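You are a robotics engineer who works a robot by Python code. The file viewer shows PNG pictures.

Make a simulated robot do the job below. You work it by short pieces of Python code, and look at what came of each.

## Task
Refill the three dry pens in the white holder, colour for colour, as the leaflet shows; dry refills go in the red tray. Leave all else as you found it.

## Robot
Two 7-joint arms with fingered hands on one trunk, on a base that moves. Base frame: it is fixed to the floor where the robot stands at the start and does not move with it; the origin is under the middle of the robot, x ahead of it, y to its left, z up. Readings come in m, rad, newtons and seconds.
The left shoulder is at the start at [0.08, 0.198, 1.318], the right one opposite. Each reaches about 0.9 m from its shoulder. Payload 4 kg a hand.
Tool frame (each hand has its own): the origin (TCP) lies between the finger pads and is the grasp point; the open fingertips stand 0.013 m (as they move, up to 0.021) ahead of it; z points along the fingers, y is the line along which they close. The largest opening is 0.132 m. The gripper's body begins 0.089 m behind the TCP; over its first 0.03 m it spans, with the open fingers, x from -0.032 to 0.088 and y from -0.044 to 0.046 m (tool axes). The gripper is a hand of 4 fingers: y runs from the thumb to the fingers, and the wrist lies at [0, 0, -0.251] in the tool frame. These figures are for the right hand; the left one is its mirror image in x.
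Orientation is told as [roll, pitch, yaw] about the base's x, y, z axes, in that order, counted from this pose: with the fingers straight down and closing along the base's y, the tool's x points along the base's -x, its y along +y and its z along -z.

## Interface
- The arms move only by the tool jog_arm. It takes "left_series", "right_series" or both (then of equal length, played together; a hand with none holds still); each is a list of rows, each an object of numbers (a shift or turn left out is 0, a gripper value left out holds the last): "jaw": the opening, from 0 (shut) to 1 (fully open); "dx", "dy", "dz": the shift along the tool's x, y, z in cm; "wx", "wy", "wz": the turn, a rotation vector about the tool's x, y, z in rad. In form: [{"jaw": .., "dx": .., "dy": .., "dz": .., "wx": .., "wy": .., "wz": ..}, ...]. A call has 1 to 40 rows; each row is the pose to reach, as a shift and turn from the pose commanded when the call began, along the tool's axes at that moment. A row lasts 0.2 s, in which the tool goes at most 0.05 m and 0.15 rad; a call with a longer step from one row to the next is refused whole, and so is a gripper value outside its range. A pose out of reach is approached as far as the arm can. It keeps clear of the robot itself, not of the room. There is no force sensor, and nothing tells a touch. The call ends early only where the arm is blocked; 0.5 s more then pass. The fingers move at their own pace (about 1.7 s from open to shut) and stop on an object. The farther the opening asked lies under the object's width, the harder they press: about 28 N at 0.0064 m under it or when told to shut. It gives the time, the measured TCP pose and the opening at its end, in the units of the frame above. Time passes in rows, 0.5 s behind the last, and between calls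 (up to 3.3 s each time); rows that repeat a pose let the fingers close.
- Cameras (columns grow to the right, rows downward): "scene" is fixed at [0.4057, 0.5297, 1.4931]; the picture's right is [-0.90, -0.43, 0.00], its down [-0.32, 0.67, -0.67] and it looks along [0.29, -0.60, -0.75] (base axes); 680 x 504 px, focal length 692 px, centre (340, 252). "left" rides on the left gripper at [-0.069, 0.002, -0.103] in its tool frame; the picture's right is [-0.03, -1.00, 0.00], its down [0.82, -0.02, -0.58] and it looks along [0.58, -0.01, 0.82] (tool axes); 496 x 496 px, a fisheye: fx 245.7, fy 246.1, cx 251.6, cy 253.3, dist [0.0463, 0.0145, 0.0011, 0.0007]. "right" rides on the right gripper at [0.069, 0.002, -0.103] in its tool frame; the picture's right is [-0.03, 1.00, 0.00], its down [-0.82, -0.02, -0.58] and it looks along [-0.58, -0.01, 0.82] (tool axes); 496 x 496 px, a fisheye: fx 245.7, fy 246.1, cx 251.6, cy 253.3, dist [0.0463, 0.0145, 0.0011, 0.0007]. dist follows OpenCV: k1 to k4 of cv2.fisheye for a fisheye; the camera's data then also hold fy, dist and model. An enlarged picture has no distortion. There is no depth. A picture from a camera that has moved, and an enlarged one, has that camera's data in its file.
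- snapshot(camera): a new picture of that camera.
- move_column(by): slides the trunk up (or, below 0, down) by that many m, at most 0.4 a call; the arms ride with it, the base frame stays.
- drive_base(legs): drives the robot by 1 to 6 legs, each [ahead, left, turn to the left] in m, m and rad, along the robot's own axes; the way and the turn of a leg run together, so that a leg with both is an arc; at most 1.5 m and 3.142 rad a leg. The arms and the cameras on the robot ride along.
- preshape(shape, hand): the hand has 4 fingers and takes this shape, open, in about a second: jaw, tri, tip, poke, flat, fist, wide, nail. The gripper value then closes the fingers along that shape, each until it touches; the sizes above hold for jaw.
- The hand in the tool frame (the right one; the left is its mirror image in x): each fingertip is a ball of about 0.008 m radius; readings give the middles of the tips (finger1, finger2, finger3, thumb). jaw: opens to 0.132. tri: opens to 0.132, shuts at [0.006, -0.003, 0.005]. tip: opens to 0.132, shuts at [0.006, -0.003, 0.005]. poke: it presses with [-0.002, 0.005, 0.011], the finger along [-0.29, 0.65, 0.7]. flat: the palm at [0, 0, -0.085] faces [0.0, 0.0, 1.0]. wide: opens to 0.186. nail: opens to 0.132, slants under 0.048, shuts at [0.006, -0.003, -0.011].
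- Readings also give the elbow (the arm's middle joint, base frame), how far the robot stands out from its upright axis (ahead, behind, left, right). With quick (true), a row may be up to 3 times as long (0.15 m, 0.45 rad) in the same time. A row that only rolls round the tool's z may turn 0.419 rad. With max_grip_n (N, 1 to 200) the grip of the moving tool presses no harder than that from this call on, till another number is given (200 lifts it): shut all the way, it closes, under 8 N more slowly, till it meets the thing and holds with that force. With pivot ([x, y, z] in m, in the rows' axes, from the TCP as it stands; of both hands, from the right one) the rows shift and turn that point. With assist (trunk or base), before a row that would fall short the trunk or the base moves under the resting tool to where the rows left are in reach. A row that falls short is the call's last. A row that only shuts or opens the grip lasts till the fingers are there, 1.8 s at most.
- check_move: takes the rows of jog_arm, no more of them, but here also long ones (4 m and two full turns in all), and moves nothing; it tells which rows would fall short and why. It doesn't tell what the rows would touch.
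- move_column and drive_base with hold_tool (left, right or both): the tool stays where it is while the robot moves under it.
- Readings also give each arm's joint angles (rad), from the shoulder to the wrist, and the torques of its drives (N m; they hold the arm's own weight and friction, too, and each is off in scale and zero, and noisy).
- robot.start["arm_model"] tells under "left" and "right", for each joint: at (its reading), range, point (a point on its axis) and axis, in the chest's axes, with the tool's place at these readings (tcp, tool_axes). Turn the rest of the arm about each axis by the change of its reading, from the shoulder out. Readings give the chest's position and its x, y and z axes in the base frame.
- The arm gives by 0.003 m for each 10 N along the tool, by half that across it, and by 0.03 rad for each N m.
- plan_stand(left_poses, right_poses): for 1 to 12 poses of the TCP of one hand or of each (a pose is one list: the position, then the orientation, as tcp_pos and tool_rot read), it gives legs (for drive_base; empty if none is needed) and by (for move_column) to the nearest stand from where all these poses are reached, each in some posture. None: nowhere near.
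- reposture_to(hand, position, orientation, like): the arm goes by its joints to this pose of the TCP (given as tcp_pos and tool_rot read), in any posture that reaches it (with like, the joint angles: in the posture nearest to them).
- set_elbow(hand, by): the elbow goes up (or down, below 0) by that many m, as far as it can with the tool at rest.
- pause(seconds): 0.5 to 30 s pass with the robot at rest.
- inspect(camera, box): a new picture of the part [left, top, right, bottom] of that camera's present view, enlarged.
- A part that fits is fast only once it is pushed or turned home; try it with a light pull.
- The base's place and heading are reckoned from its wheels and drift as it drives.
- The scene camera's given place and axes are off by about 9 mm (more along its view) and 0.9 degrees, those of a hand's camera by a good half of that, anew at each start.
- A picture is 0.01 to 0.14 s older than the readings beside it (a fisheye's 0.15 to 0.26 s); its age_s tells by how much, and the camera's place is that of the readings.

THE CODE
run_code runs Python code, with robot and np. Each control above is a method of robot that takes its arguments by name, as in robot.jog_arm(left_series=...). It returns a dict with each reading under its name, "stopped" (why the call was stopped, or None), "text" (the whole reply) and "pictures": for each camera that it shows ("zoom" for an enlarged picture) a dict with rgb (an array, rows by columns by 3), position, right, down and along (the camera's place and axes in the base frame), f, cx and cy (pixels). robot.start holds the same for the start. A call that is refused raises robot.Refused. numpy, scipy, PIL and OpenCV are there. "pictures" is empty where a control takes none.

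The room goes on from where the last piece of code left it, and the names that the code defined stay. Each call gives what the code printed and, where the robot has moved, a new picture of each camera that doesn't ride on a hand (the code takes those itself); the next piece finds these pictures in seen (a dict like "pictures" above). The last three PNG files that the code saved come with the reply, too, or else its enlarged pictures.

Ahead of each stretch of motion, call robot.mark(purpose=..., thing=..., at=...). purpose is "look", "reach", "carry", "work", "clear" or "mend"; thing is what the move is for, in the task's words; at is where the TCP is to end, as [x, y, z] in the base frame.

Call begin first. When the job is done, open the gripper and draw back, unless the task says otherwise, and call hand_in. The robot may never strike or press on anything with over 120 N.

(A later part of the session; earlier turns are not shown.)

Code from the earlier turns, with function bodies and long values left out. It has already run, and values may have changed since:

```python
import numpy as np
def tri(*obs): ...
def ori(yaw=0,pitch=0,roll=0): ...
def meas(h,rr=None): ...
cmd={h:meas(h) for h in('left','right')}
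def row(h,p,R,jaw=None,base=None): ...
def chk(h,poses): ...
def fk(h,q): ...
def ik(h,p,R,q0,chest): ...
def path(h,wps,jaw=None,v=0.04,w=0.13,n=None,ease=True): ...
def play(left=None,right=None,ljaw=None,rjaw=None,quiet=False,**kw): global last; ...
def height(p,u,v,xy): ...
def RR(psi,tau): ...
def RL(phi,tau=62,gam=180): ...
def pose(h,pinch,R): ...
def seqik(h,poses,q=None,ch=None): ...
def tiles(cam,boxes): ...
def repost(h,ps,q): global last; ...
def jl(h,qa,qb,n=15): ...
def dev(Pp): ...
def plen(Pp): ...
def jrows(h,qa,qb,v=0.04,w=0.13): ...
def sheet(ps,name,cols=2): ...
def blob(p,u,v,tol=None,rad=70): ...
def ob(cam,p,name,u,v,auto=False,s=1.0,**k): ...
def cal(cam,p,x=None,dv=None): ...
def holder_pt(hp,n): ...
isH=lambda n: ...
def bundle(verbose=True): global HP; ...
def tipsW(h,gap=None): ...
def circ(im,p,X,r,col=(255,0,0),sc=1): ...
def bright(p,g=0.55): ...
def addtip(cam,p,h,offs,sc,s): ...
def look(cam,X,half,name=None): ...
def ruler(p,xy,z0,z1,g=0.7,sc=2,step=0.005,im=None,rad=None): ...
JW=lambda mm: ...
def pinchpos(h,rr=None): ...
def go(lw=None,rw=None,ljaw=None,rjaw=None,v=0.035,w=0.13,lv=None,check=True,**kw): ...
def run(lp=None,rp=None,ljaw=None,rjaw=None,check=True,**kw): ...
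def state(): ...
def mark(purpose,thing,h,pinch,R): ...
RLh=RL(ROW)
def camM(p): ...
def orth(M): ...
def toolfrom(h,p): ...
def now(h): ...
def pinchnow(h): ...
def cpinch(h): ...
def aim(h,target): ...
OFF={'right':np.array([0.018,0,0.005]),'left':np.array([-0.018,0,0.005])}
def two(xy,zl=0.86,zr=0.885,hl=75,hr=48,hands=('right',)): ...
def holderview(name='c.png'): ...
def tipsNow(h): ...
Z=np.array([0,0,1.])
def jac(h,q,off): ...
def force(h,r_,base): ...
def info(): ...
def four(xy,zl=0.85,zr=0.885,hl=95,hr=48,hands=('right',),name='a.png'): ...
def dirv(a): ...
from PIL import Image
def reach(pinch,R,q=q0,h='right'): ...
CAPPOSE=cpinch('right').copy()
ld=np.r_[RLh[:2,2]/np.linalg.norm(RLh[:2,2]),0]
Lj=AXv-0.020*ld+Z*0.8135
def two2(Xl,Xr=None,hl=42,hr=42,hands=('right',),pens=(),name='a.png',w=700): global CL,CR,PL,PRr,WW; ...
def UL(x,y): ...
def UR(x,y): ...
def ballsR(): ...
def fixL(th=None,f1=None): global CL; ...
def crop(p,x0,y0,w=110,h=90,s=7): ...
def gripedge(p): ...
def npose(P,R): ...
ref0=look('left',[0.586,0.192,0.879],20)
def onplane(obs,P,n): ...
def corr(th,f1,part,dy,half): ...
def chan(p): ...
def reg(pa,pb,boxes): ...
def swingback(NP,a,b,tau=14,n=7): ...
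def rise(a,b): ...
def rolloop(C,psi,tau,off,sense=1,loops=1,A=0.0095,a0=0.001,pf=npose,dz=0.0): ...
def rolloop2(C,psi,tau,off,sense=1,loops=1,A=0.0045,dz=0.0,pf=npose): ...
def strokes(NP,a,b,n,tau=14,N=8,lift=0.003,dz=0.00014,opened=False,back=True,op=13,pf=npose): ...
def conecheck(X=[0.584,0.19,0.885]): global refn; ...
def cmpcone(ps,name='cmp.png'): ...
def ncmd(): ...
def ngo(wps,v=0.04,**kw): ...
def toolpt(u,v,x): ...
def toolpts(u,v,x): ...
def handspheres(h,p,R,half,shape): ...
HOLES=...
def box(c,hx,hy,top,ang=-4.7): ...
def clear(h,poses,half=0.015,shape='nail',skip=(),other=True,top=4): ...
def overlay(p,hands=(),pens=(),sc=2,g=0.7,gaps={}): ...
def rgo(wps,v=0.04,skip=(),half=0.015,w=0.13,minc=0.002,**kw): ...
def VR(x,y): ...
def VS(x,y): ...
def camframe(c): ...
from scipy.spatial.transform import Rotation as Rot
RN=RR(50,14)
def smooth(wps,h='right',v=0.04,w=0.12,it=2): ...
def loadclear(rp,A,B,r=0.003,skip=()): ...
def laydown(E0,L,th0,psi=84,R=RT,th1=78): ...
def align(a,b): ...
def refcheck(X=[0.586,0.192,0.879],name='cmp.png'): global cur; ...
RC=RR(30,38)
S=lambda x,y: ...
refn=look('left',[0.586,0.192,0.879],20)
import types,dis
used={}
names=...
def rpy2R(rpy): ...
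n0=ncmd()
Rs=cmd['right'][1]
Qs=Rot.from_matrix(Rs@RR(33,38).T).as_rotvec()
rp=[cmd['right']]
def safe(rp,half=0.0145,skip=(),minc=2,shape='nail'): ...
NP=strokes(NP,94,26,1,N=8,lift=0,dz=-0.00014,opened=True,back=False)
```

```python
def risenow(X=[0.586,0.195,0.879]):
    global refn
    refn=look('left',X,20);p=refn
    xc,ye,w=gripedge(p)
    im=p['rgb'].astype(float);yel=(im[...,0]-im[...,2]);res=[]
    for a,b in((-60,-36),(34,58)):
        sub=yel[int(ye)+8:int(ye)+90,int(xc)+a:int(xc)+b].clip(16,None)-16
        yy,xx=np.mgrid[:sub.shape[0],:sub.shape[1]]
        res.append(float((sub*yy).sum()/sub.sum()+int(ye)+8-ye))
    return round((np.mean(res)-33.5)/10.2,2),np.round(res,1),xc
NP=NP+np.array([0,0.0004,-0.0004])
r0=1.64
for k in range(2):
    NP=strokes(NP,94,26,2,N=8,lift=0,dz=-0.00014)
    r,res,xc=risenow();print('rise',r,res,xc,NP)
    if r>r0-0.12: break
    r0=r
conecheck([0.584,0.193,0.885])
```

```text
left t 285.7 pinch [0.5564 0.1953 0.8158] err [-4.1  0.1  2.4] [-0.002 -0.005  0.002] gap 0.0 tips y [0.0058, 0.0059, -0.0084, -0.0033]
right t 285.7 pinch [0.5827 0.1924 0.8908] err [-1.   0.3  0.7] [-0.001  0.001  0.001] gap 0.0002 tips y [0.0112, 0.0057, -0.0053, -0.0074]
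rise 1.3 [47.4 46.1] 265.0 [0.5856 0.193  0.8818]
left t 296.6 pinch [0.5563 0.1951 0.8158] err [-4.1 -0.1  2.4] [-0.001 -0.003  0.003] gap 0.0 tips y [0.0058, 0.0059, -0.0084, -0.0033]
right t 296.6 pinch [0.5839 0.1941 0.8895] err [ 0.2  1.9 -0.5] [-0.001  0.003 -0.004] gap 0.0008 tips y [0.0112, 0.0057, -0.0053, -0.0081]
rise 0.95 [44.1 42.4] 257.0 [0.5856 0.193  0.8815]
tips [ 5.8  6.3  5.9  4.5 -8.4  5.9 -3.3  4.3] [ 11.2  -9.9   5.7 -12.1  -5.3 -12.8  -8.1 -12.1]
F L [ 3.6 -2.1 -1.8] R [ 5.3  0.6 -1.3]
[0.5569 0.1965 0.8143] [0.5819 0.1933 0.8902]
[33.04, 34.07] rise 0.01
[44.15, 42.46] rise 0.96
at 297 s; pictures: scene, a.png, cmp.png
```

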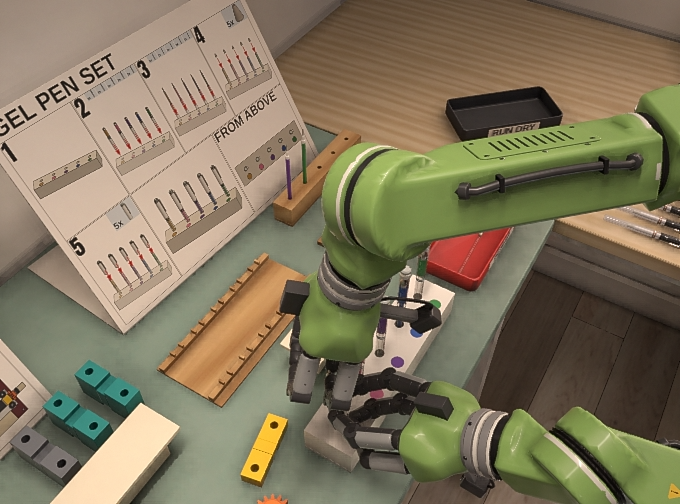

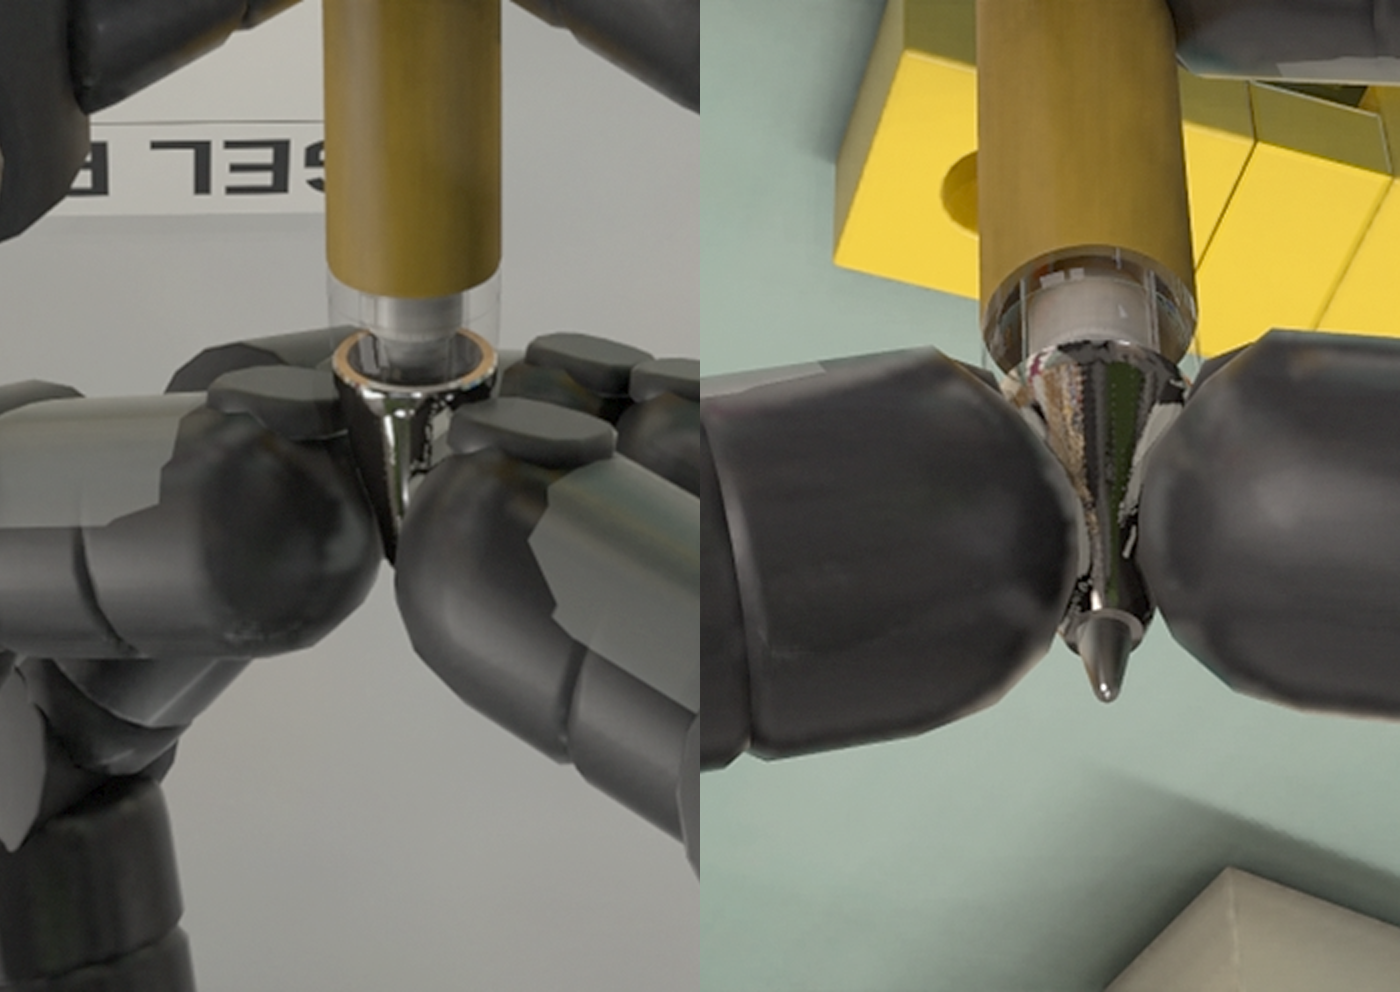

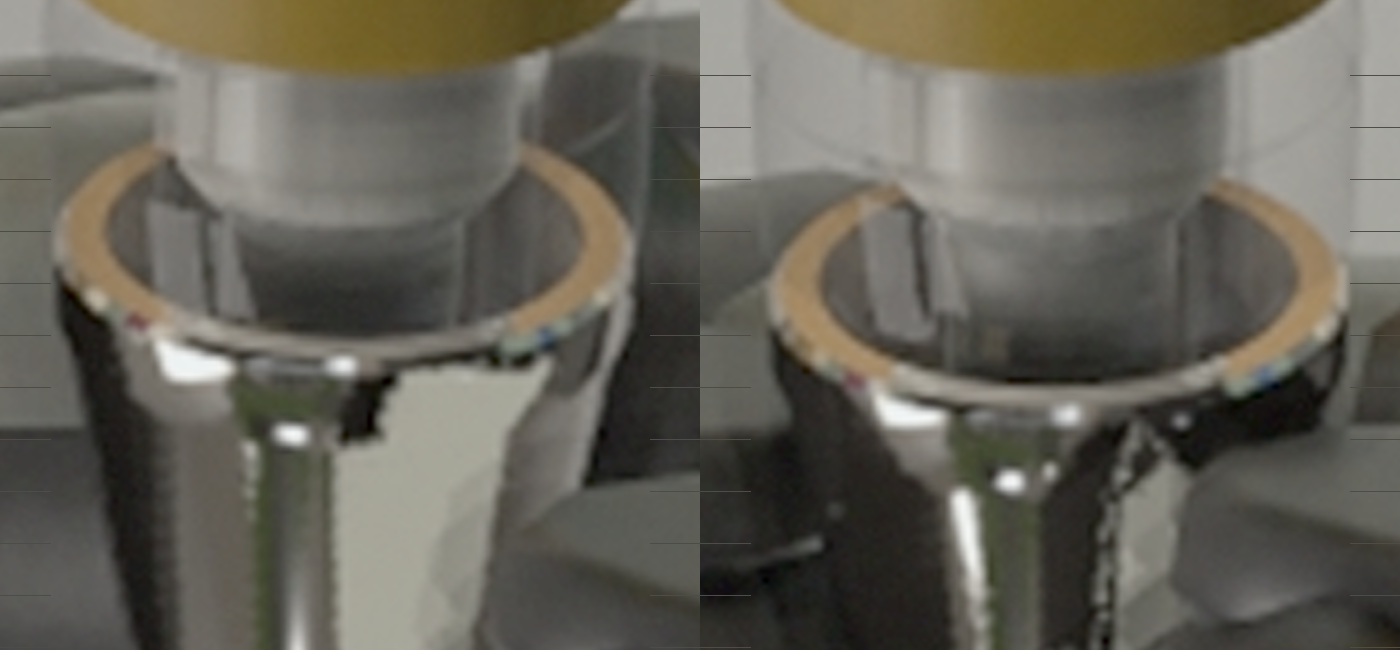

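```python
r0=0.95
for k in range(2):
    NP=strokes(NP,94,26,2,N=8,lift=0,dz=-0.00016)
    r,res,xc=risenow();print('rise',r,res,xc,NP)
    if r>r0-0.12: break
    r0=r
conecheck([0.584,0.193,0.885])
txtA=look('left',[0.582,0.193,0.826],20,'c.png')
```

```text
left t 307.5 pinch [0.5564 0.1953 0.8158] err [-4.1  0.1  2.4] [-0.002 -0.005  0.001] gap 0.0 tips y [0.0058, 0.0059, -0.0084, -0.0033]
right t 307.5 pinch [0.5834 0.1935 0.89  ] err [-0.3  1.4  0.4] [ 0.002  0.    -0.003] gap 0.0017 tips y [0.0095, 0.0067, -0.0056, -0.0081]
rise 0.62 [40.8 38.9] 258.5 [0.5856 0.193  0.8812]
left t 318.3 pinch [0.5564 0.1952 0.8159] err [-4.1 -0.   2.5] [-0.002 -0.005  0.002] gap 0.0 tips y [0.0058, 0.0059, -0.0084, -0.0033]
right t 318.3 pinch [0.5823 0.1931 0.8905] err [-1.4  1.   1.4] [ 0.004 -0.002 -0.   ] gap 0.0004 tips y [0.0112, 0.0061, -0.0059, -0.0075]
rise 0.26 [37.  35.2] 259.0 [0.5856 0.193  0.8809]
tips [ 5.8  6.3  5.9  4.5 -8.4  5.9 -3.3  4.3] [ 11.2  -9.7   6.1 -12.4  -5.9 -12.1  -7.5 -11.5]
F L [ 4.  -2.1 -1.8] R [ 4.6 -0.  -0.8]
[0.5569 0.1965 0.8144] [0.582  0.1919 0.8902]
[33.04, 34.07] rise 0.01
[36.9, 35.39] rise 0.26
at 318 s; pictures: scene, a.png, cmp.png, c.png
```

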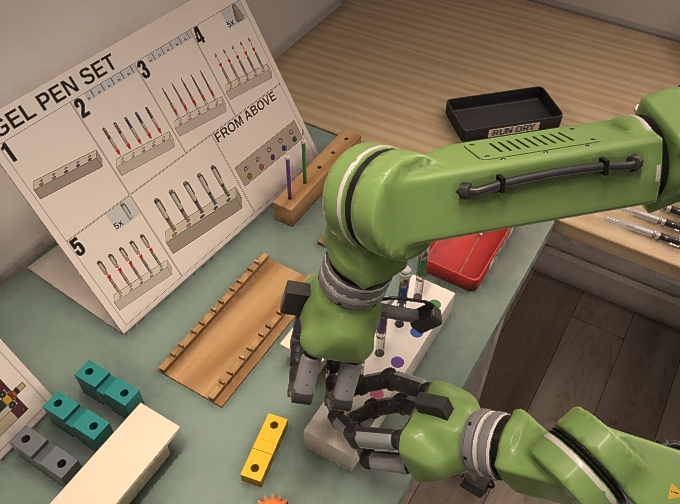

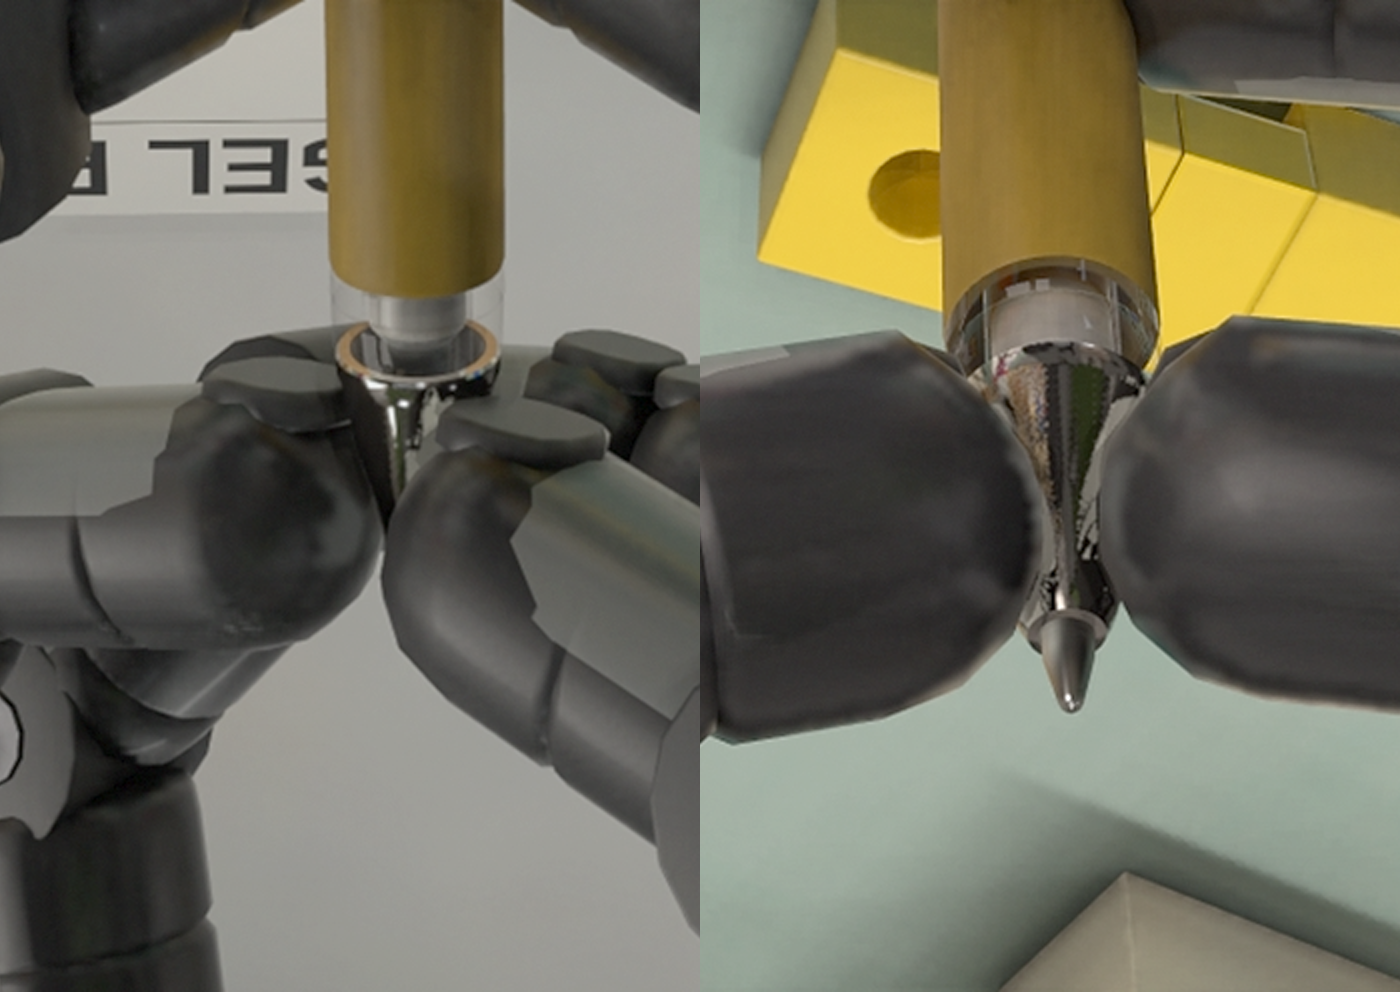

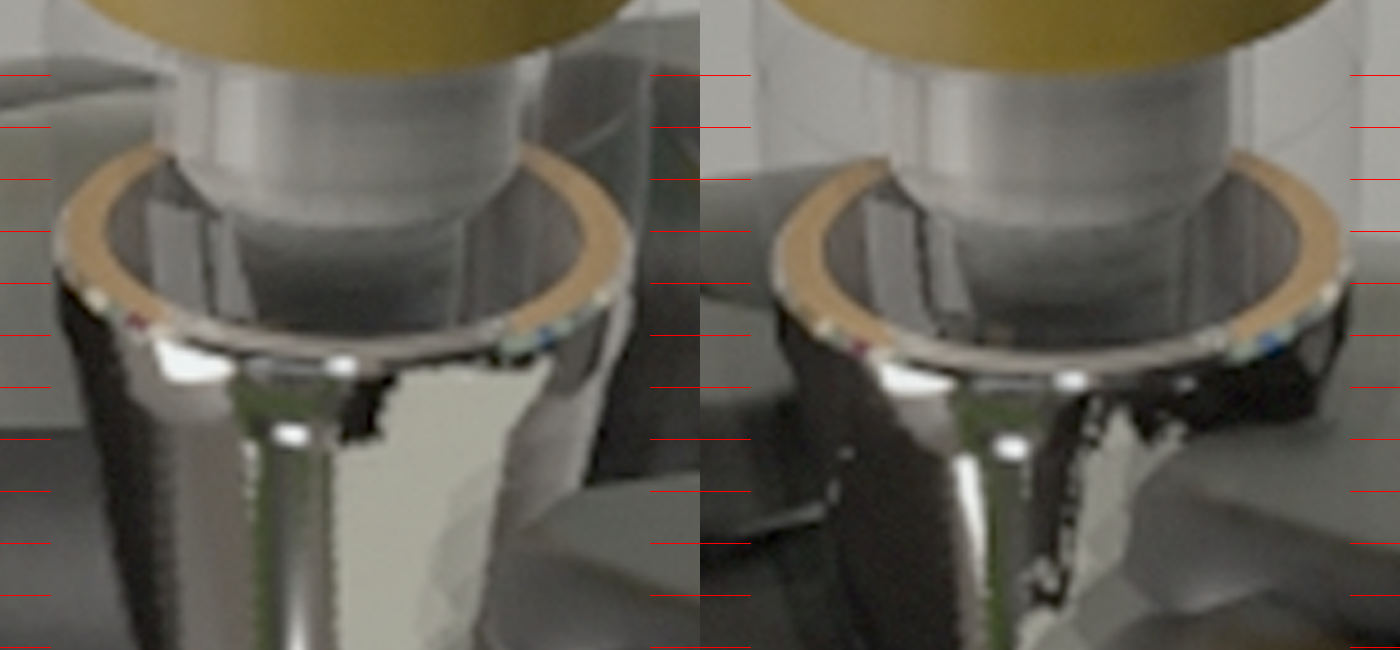

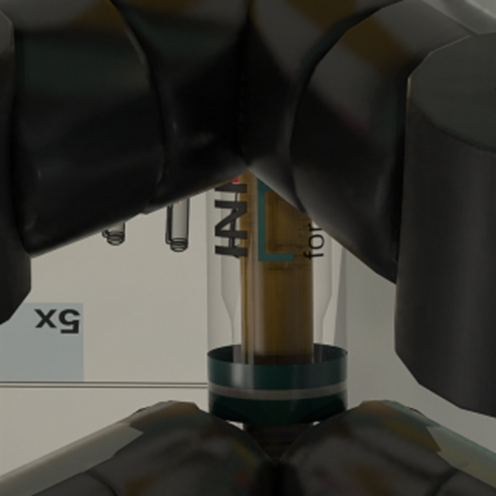

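```python
NP=strokes(NP,94,26,2,N=200,lift=0,dz=-0.00012)
print(risenow())
conecheck([0.584,0.193,0.885])
txtB=look('left',[0.582,0.193,0.826],20)
Image.fromarray(np.hstack([bright(txtA,0.6),bright(txtB,0.6)])).save('c.png')
```

```text
left t 329.9 pinch [0.5562 0.1952 0.8159] err [-4.2 -0.   2.5] [-0.001 -0.003  0.001] gap 0.0 tips y [0.0058, 0.0059, -0.0084, -0.0033]
right t 329.9 pinch [0.5818 0.1928 0.8906] err [-1.9  0.8  1.5] [-0.     0.003  0.002] gap 0.0001 tips y [0.01, 0.0046, -0.0052, -0.0073]
(np.float64(-0.02), array([34.4, 32.3]), np.float64(266.0))
tips [ 5.8  6.3  5.9  4.5 -8.4  5.9 -3.3  4.3] [ 10.  -10.1   4.6 -13.1  -5.2 -13.5  -7.3  -9.8]
F L [ 1.2 -2.1  0.1] R [ 6.7 -1.4 -3.3]
[0.5568 0.1965 0.8144] [0.5832 0.1938 0.8901]
[33.04, 34.07] rise 0.01
[34.37, 32.31] rise -0.02
at 330 s; pictures: scene, a.png, cmp.png, c.png
```

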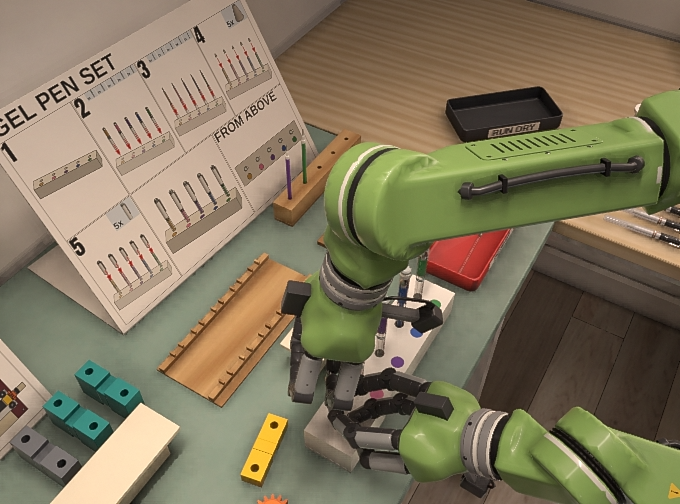

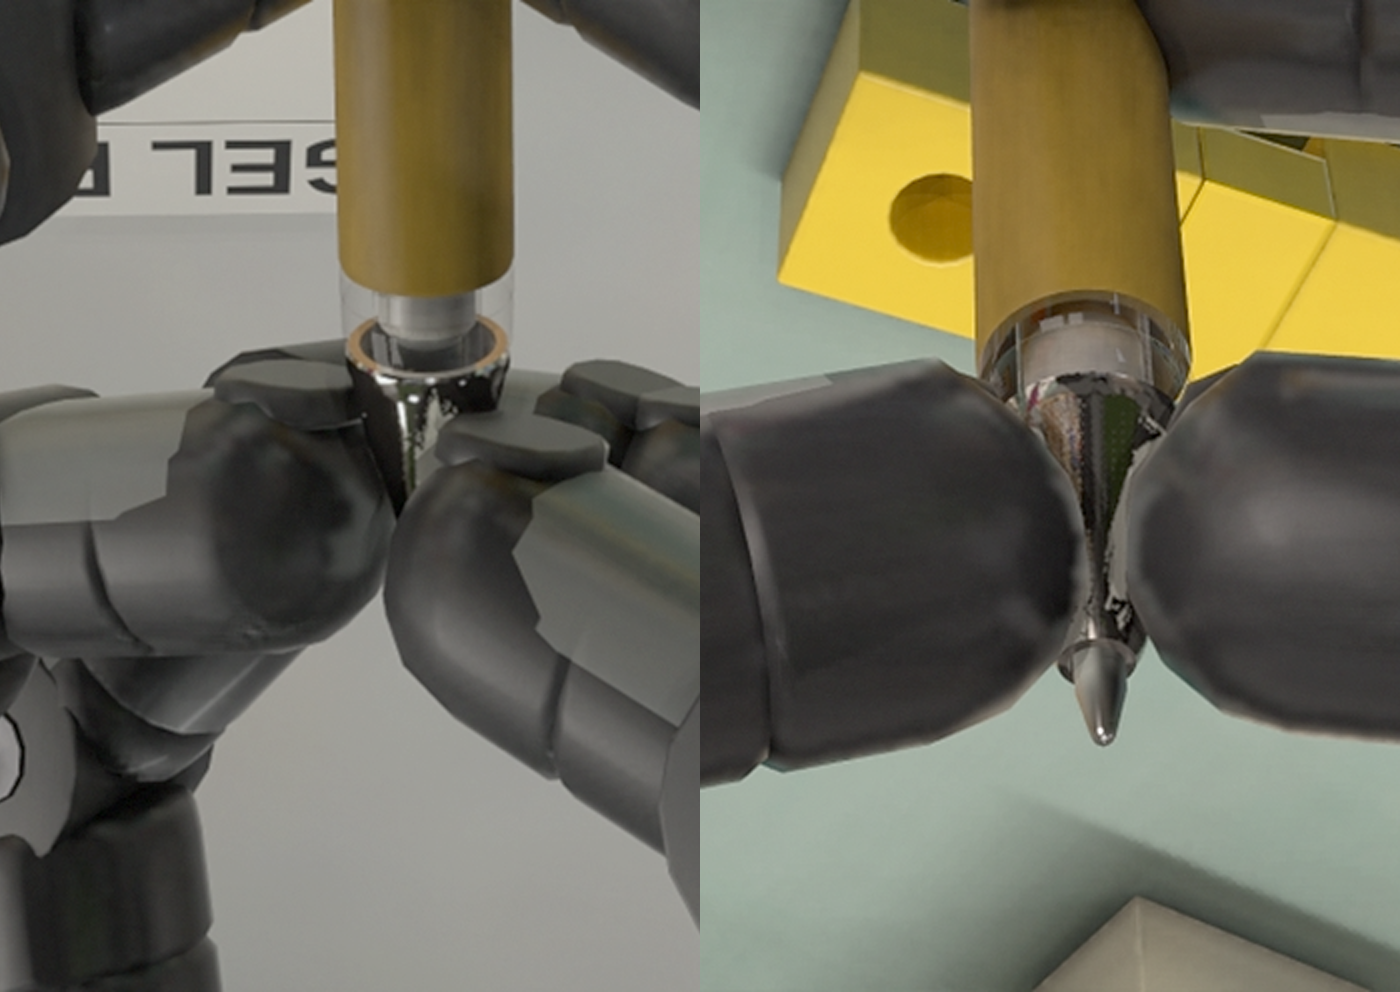

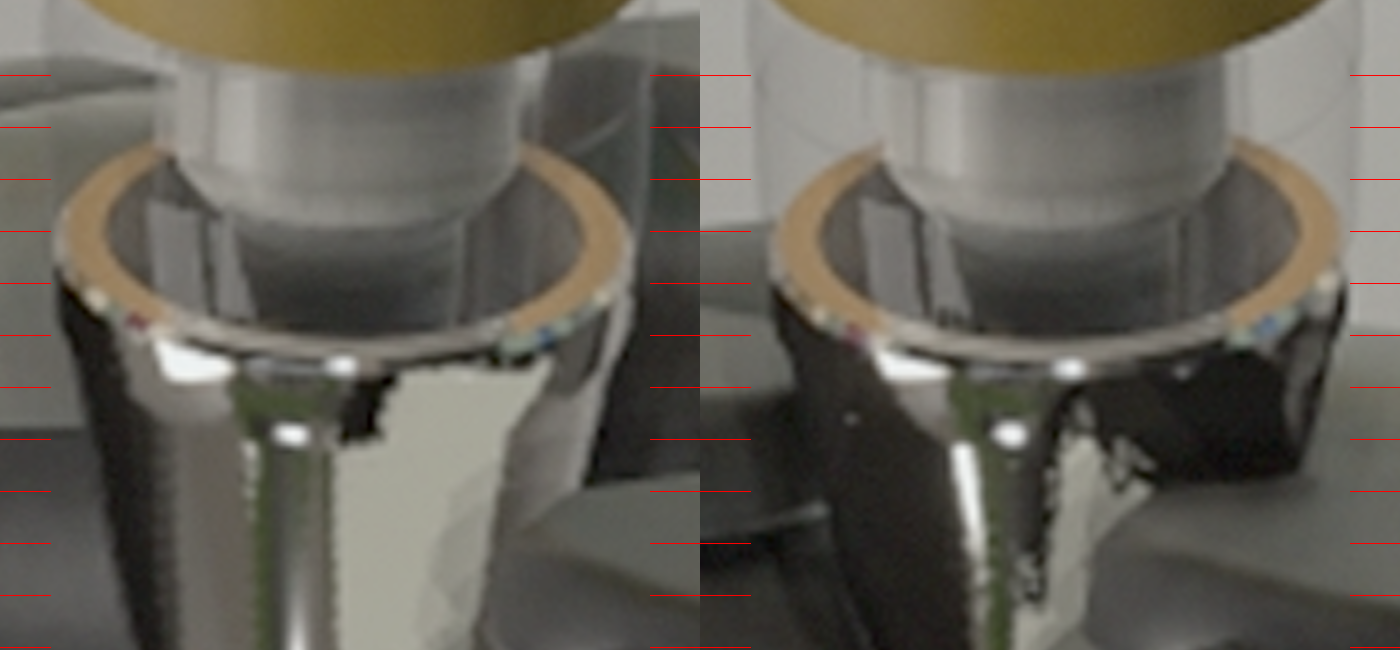

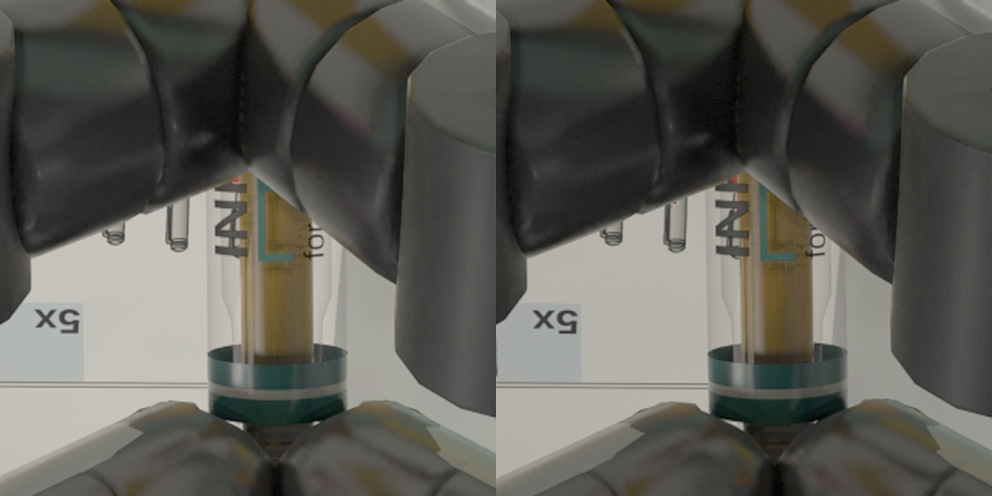

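```python
NP=NP+np.array([0.0005,0.0008,0])
rp=[cmd['right']]+[npose(NP,RR(26+44*i/6,14)) for i in range(1,7)];jw=[JW(13)]*7
rp+=[rp[-1]]+[npose(NP,RR(70-40*i/5,14)) for i in range(1,6)];jw+=[0]*6
run(None,rp,rjaw=jw,max_grip_n=200)
print(risenow());info()
cmpcone([ref0,refn])
txtB=look('left',[0.582,0.193,0.826],20)
Image.fromarray(np.hstack([bright(txtA,0.6),bright(txtB,0.6)])).save('c.png')
pz=look('scene',[0.7163,-0.0897,0.80],28,'b.png')
```

```text
left t 334.5 pinch [0.5563 0.1952 0.8159] err [-4.2 -0.   2.5] [-0.001 -0.005  0.001] gap 0.0 tips y [0.0058, 0.0049, -0.0097, -0.0033]
right t 334.5 pinch [0.583  0.1947 0.8903] err [-1.3  2.   1.4] [0.002 0.005 0.001] gap 0.0001 tips y [0.0106, 0.0046, -0.0052, -0.0067]
(np.float64(-0.01), array([34.3, 32.4]), np.float64(267.0))
tips [ 5.8  6.3  4.9  4.2 -9.7  5.9 -3.3  4.3] [ 10.6 -11.6   4.6 -13.1  -5.2 -13.5  -6.7 -10.7]
F L [ 2.7 -2.5 -1.1] R [ 3.5  0.4 -3.1]
[0.5568 0.1965 0.8144] [0.5839 0.1929 0.8912]
[33.04, 34.07] rise 0.01
[34.3, 32.45] rise -0.01
at 334 s; pictures: scene, cmp.png, c.png, b.png
```

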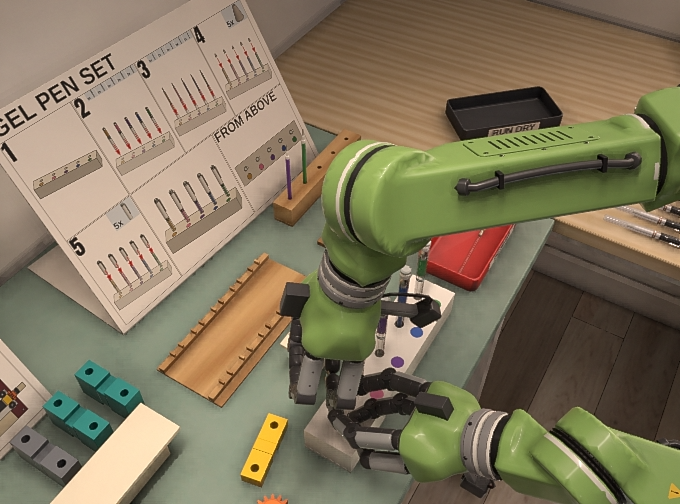

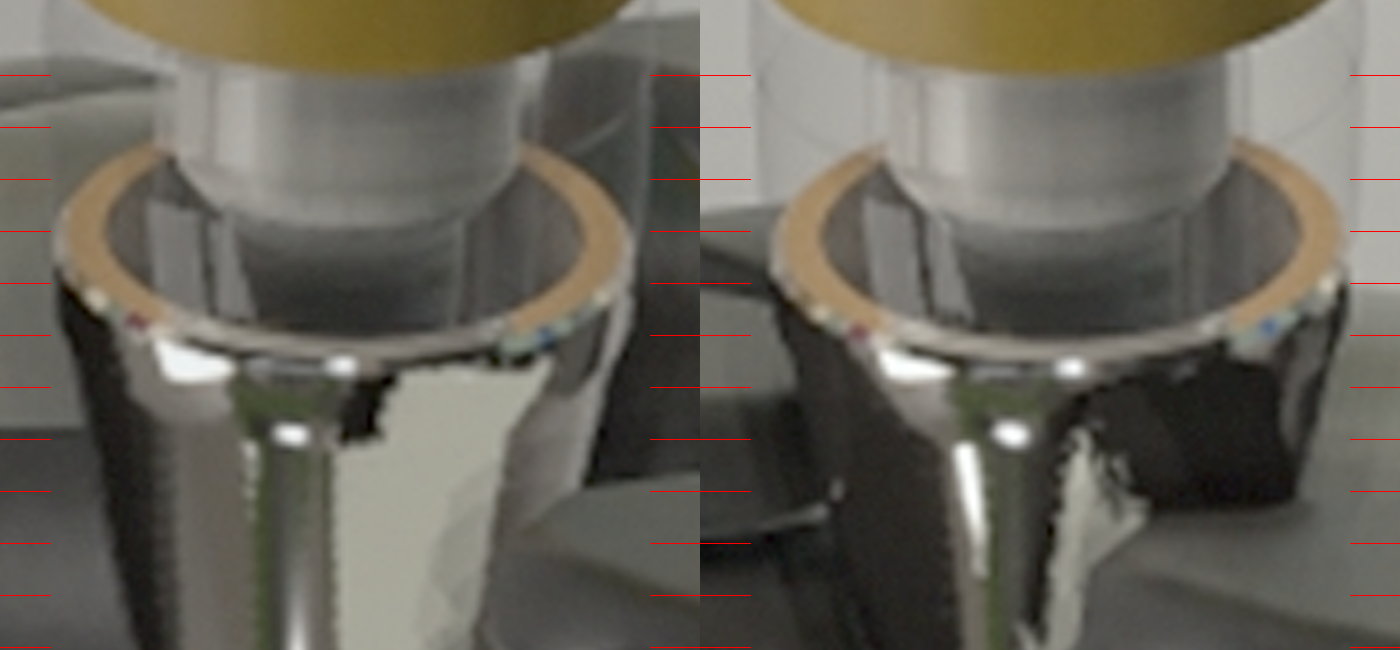

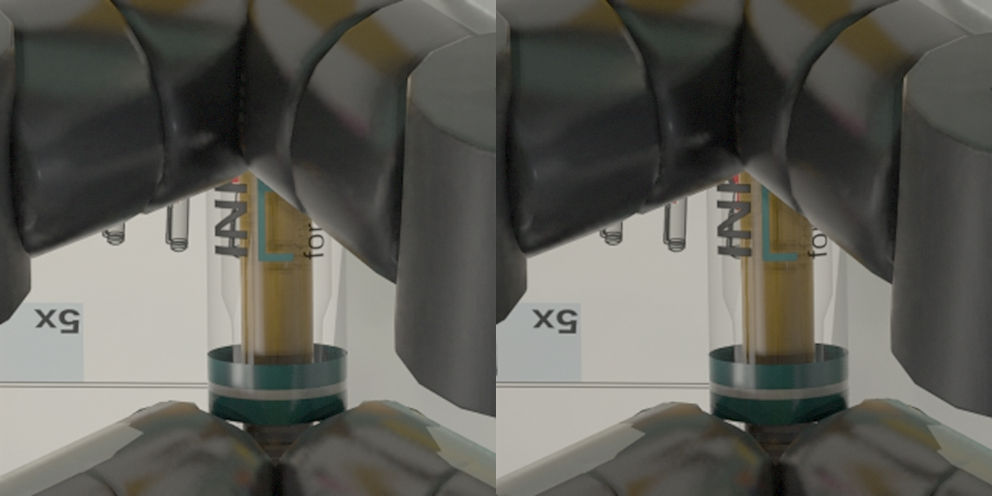

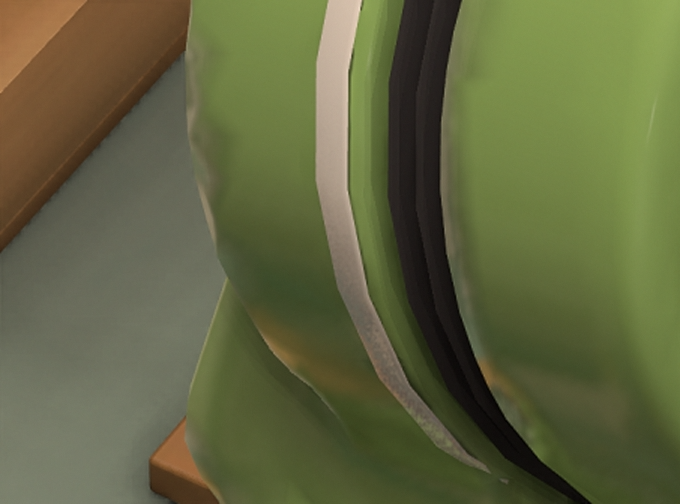

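```python
print(CAPPOSE,ld,Lj)
RCAP=RR(35,24)
Lb=Lj-ld*0.045
capxy=np.array([0.7163,-0.0897])
Pr=cpinch('right')
robot.mark(purpose='clear',thing='orange pen, cone tight',at=list(map(float,pose('right',Pr+Z*0.05,RR(30,14))[0])))
rp=[cmd['right'],pose('right',Pr+Z*0.012,cmd['right'][1]),pose('right',Pr+Z*0.035,cmd['right'][1])]
c0=cmd['right'];cmd['right']=rp[-1]
rp+=smooth([(Pr+Z*0.07+[0.01,-0.01,0],RR(30,16)),(np.r_[capxy-[0.012,0.0],0.945],RCAP)]);cmd['right']=c0
safe(rp[3:],skip=('orange',))
L0=cpinch('left')
lp=[pose('left',L0+(Lb-L0)*u,RLh) for u in (0,0,0.05,0.15,0.3,0.5,0.7,0.88,1)]
run(lp,rp,rjaw=JW(14))
robot.mark(purpose='reach',thing='orange pen cap on its peg',at=list(map(float,np.r_[capxy,0.8125]-RCAP@np.array([0.018,0,0.005]))))
last=robot.preshape(shape='tri',hand='right');OFF['right']=np.array([0.018,0,0.005])
print(last['text'][:600])
pr=look('right',np.r_[capxy,0.80],45);a=overlay(pr,(),[(capxy,0.77,0.835)])
p=look('scene',np.r_[capxy,0.80],30);b=overlay(p,(),[(capxy,0.77,0.835)])
Image.fromarray(np.hstack([a[:,146:846],b[:992,330:1030]])).save('a.png')
```

```text
[ 0.7178 -0.089   0.8125] [ 0.9966 -0.0824  0.    ] [0.5604 0.1952 0.8135]
10 rows; pink 40(workT0,row 0); pink clip 46(workT0,row 0); purple 59(workF0,row 3); other hand 64(workF1,row 0)
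left t 338.9 pinch [0.5154 0.1985 0.8134] err [-0.1 -0.4 -0.1] [-0.001  0.001 -0.002] gap 0.0 tips y [0.0058, 0.0022, -0.0055, -0.0033]
right t 338.9 pinch [ 0.7044 -0.09    0.9454] err [ 0.2 -0.4  0.3] [-0.002  0.002 -0.004] gap 0.0134 tips y [0.0152, 0.0149, -0.0153, -0.0146]
time: 339.8
left_tcp_pos: [0.5193, 0.1983, 0.8317]
left_tool_rot: [0.003, 1.081, 3.06]
left_finger_gap: 0.0
left_shape: tip
left_fingertips: [[-0.0182, 0.0058, 0.0063], [0.0178, 0.0022, 0.0038], [0.0175, -0.0055, 0.0055], [-0.019, -0.0033, 0.0043]]
left_joint angles: [0.087, -0.803, 0.82, 1.459, 0.497, -0.49, -1.869]
left_joint torques: [-0.54, 2.03, 11.23, 10.17, 0.21, 0.89, -0.11]
left_elbow: [-0.0003, 0.1899, 1.0125]
right_tcp_pos: [0.7214, -0.0779, 0.9424]
right_tool_rot: [-0.001, -0.416, 0.607]
right_finger_gap: 0.1244
right_shape: tri
right_fingertips: [[0.0182, 0.0728, 0.0054], [-0.0172
at 340 s; pictures: scene, a.png
```

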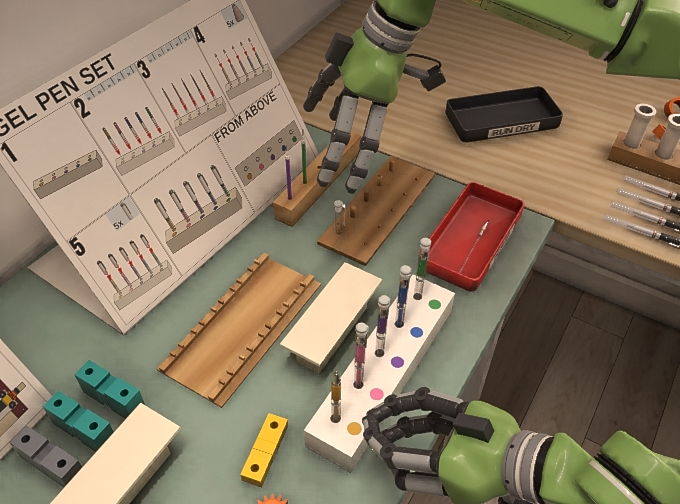

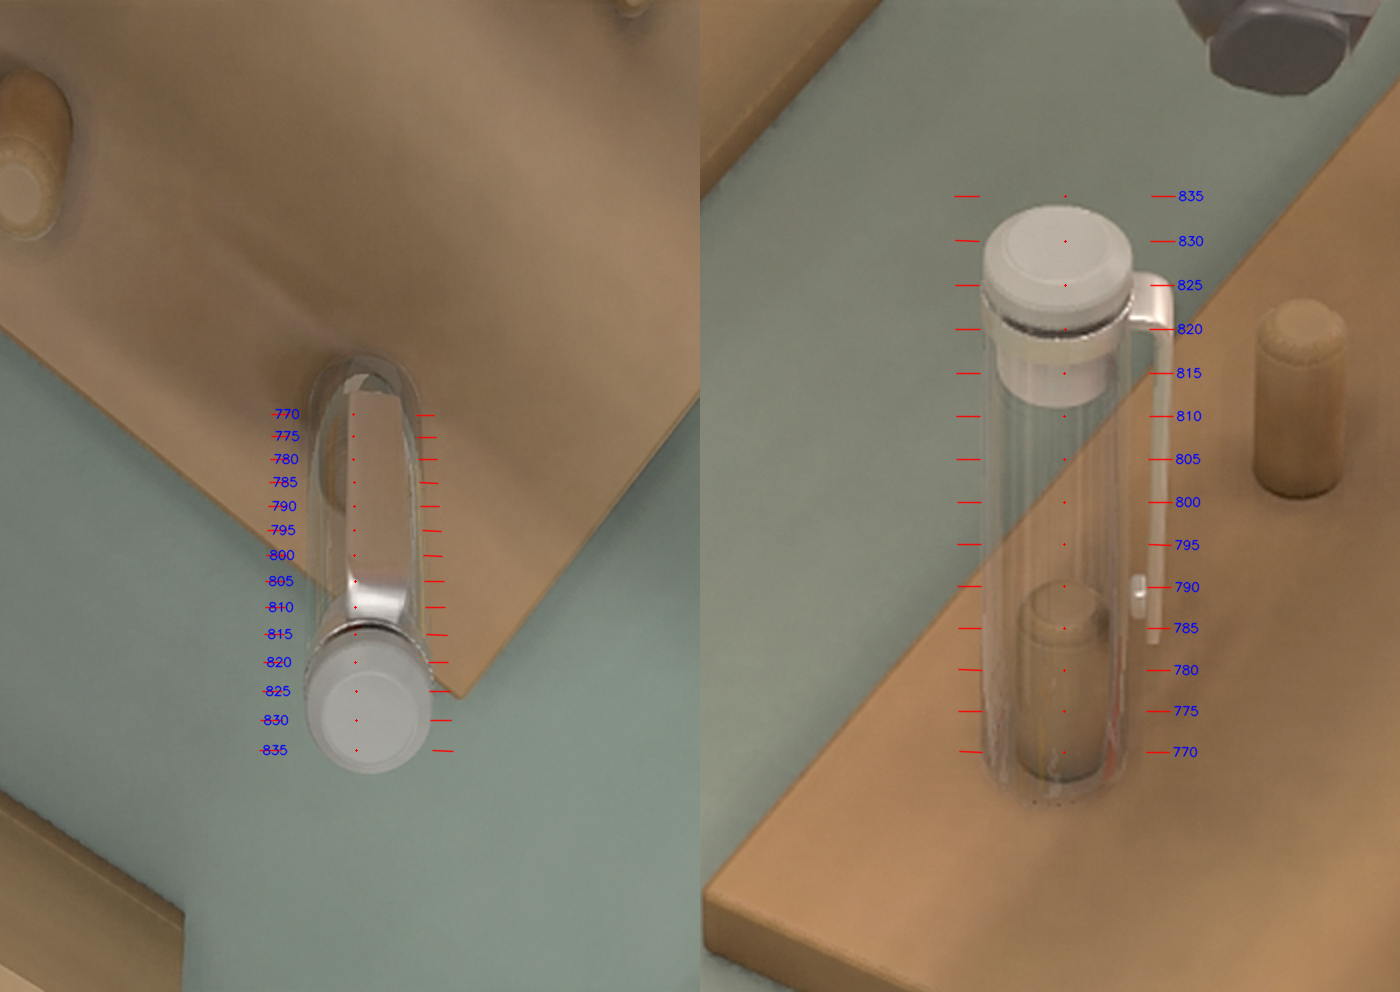

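```python
cr=cal('right',pr);cs=cal('scene',p)
Tc,res=tri((cr,(370+146)/2,716/2),(cs,(1058-700+330)/2,243/2));print(Tc,res)
RCAP=RR(28,24);G=np.r_[Tc[:2],0.8125]
rp=smooth([(G+Z*0.07,RCAP),(G,RCAP)],v=0.022)
jw=[JW(x) for x in np.interp(range(len(rp)),[0,3,len(rp)],[60,24,24])]
safe(rp[3:],half=0.02,skip=('parked cap','P0'),shape='tri');safe(rp[:3],half=0.05,skip=('parked cap','P0'),shape='tri')
run(None,rp,rjaw=jw)
pr=look('right',G,60);a=overlay(pr,('right',))
p=look('scene',G,35);b=overlay(p,('right',),[(Tc[:2],0.77,0.835)])
Image.fromarray(np.hstack([a[:,146:846],b[:992,330:1030]])).save('a.png')
```

```text
[ 0.7159 -0.0888  0.8302] [0.0006, 0.0006]
4 rows; P1 24(workT0,row 3); new purple 30(idleT0,row 1); new green 31(idleT1,row 2); board 32(workFnail,row 3)
3 rows; new green 15(idleT0,row 2); new purple 25(idleTnail,row 2); cream 77(workF0,row 2); rack 85(workTnail,row 2)
left t 341.8 pinch [0.5154 0.1986 0.8134] err [-0.1 -0.3 -0.1] [-0.001  0.001 -0.002] gap 0.0 tips y [0.0058, 0.0022, -0.0055, -0.0033]
right t 341.8 pinch [ 0.715  -0.0887  0.8124] err [-0.9  0.1 -0.2] [-0.002  0.003  0.002] gap 0.0281 tips y [0.0195, 0.0205, -0.0209, -0.0242]
at 342 s; pictures: scene, a.png
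```

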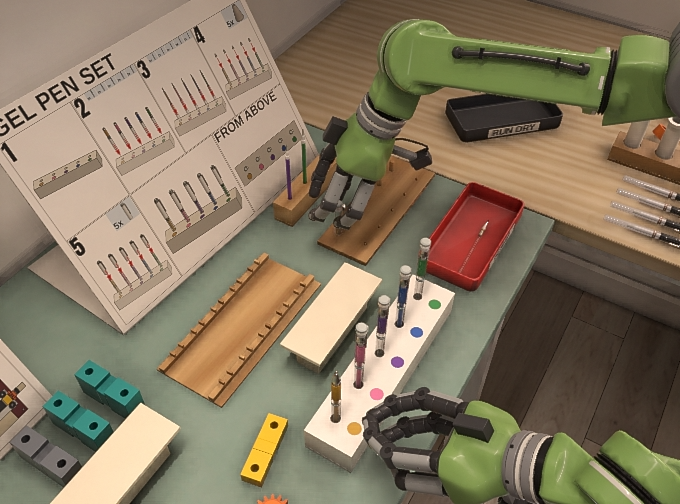

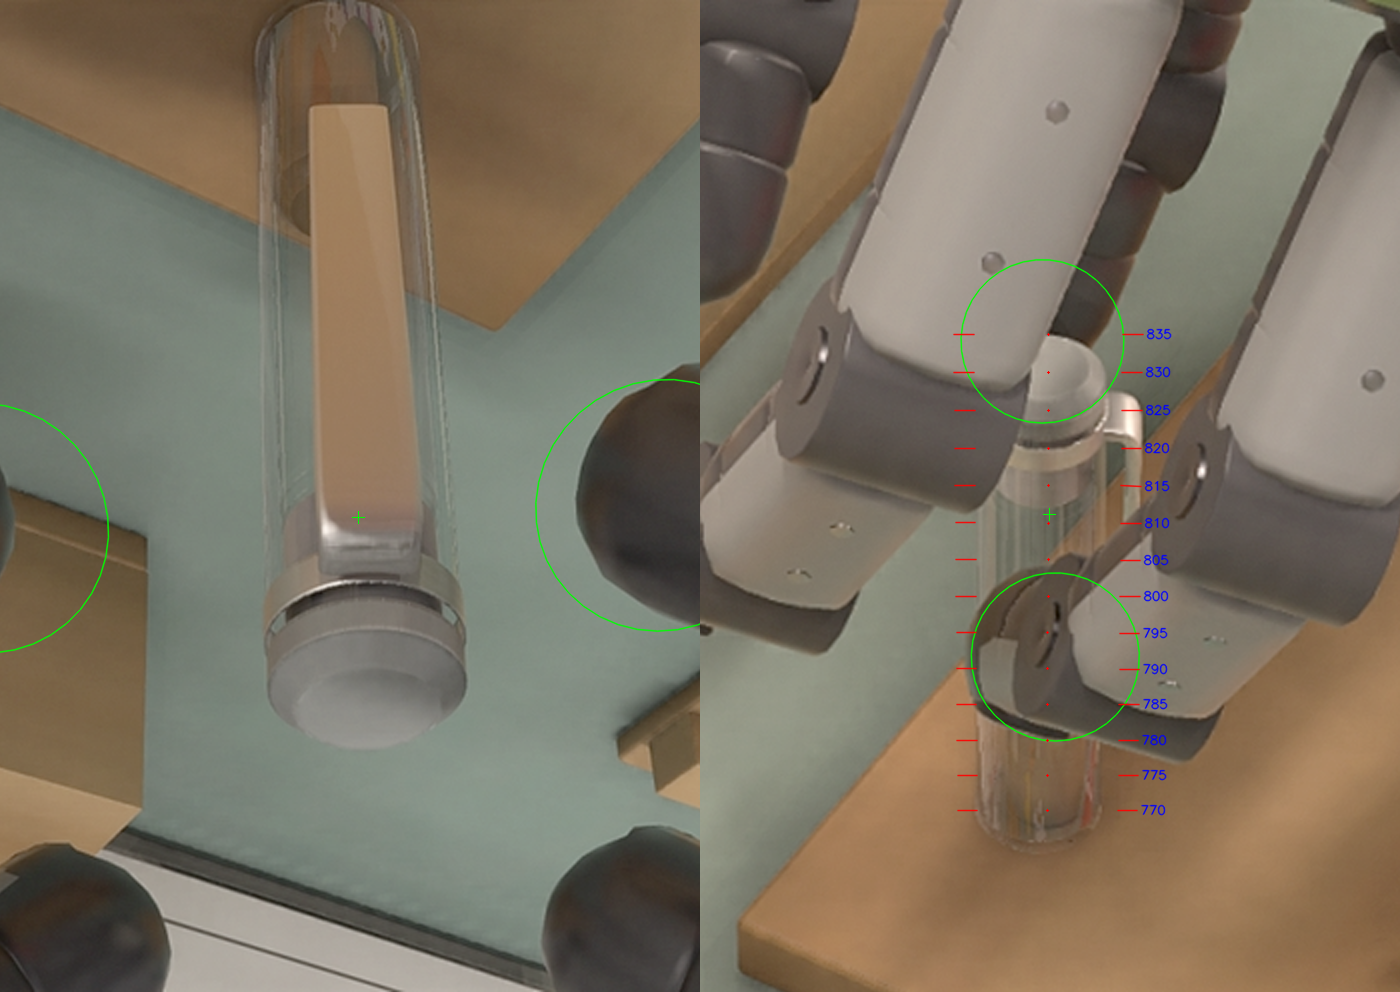

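```python
run(None,[pose('right',G,RCAP)]*2,rjaw=0,max_grip_n=2.5)
print(last['right_finger_gap'])
R85=RR(85,24)
mark('carry','orange pen cap back onto the pen','right',[0.581,0.193,0.889],R85)
run(None,[pose('right',G+Z*z,RCAP) for z in (0.004,0.014,0.028)],rjaw=0)
pr=look('right',pinchnow('right')-Z*0.015,70);a=overlay(pr,('right',))
pl=look('left',[0.581,0.193,0.86],70);b=overlay(pl,(),[(HOLES['orange'],0.80,0.9)])
p=look('scene',[0.581,0.193,0.85],35);c=overlay(p,(),[(HOLES['orange'],0.80,0.9)])
Image.fromarray(np.hstack([a[:,246:746],b[:,246:746],c[:992,430:930]])).save('a.png')
```

```text
left t 343.8 pinch [0.5153 0.1986 0.8134] err [-0.2 -0.3 -0.1] [-0.001  0.001 -0.002] gap 0.0 tips y [0.0058, 0.0022, -0.0055, -0.0033]
right t 343.8 pinch [ 0.7154 -0.0889  0.8123] err [-0.5 -0.1 -0.2] [ 0. -0.  0.] gap 0.0054 tips y [0.0095, 0.0063, -0.0062, -0.0158]
0.0054
left t 344.9 pinch [0.5152 0.1986 0.8135] err [-0.3 -0.3 -0. ] [-0.001  0.001 -0.002] gap 0.0 tips y [0.0058, 0.0022, -0.0055, -0.0033]
right t 344.9 pinch [ 0.7169 -0.0893  0.841 ] err [ 1.  -0.5  0.5] [ 0. -0.  0.] gap 0.0055 tips y [0.0095, 0.0063, -0.0062, -0.0158]
at 345 s; pictures: scene, a.png
```

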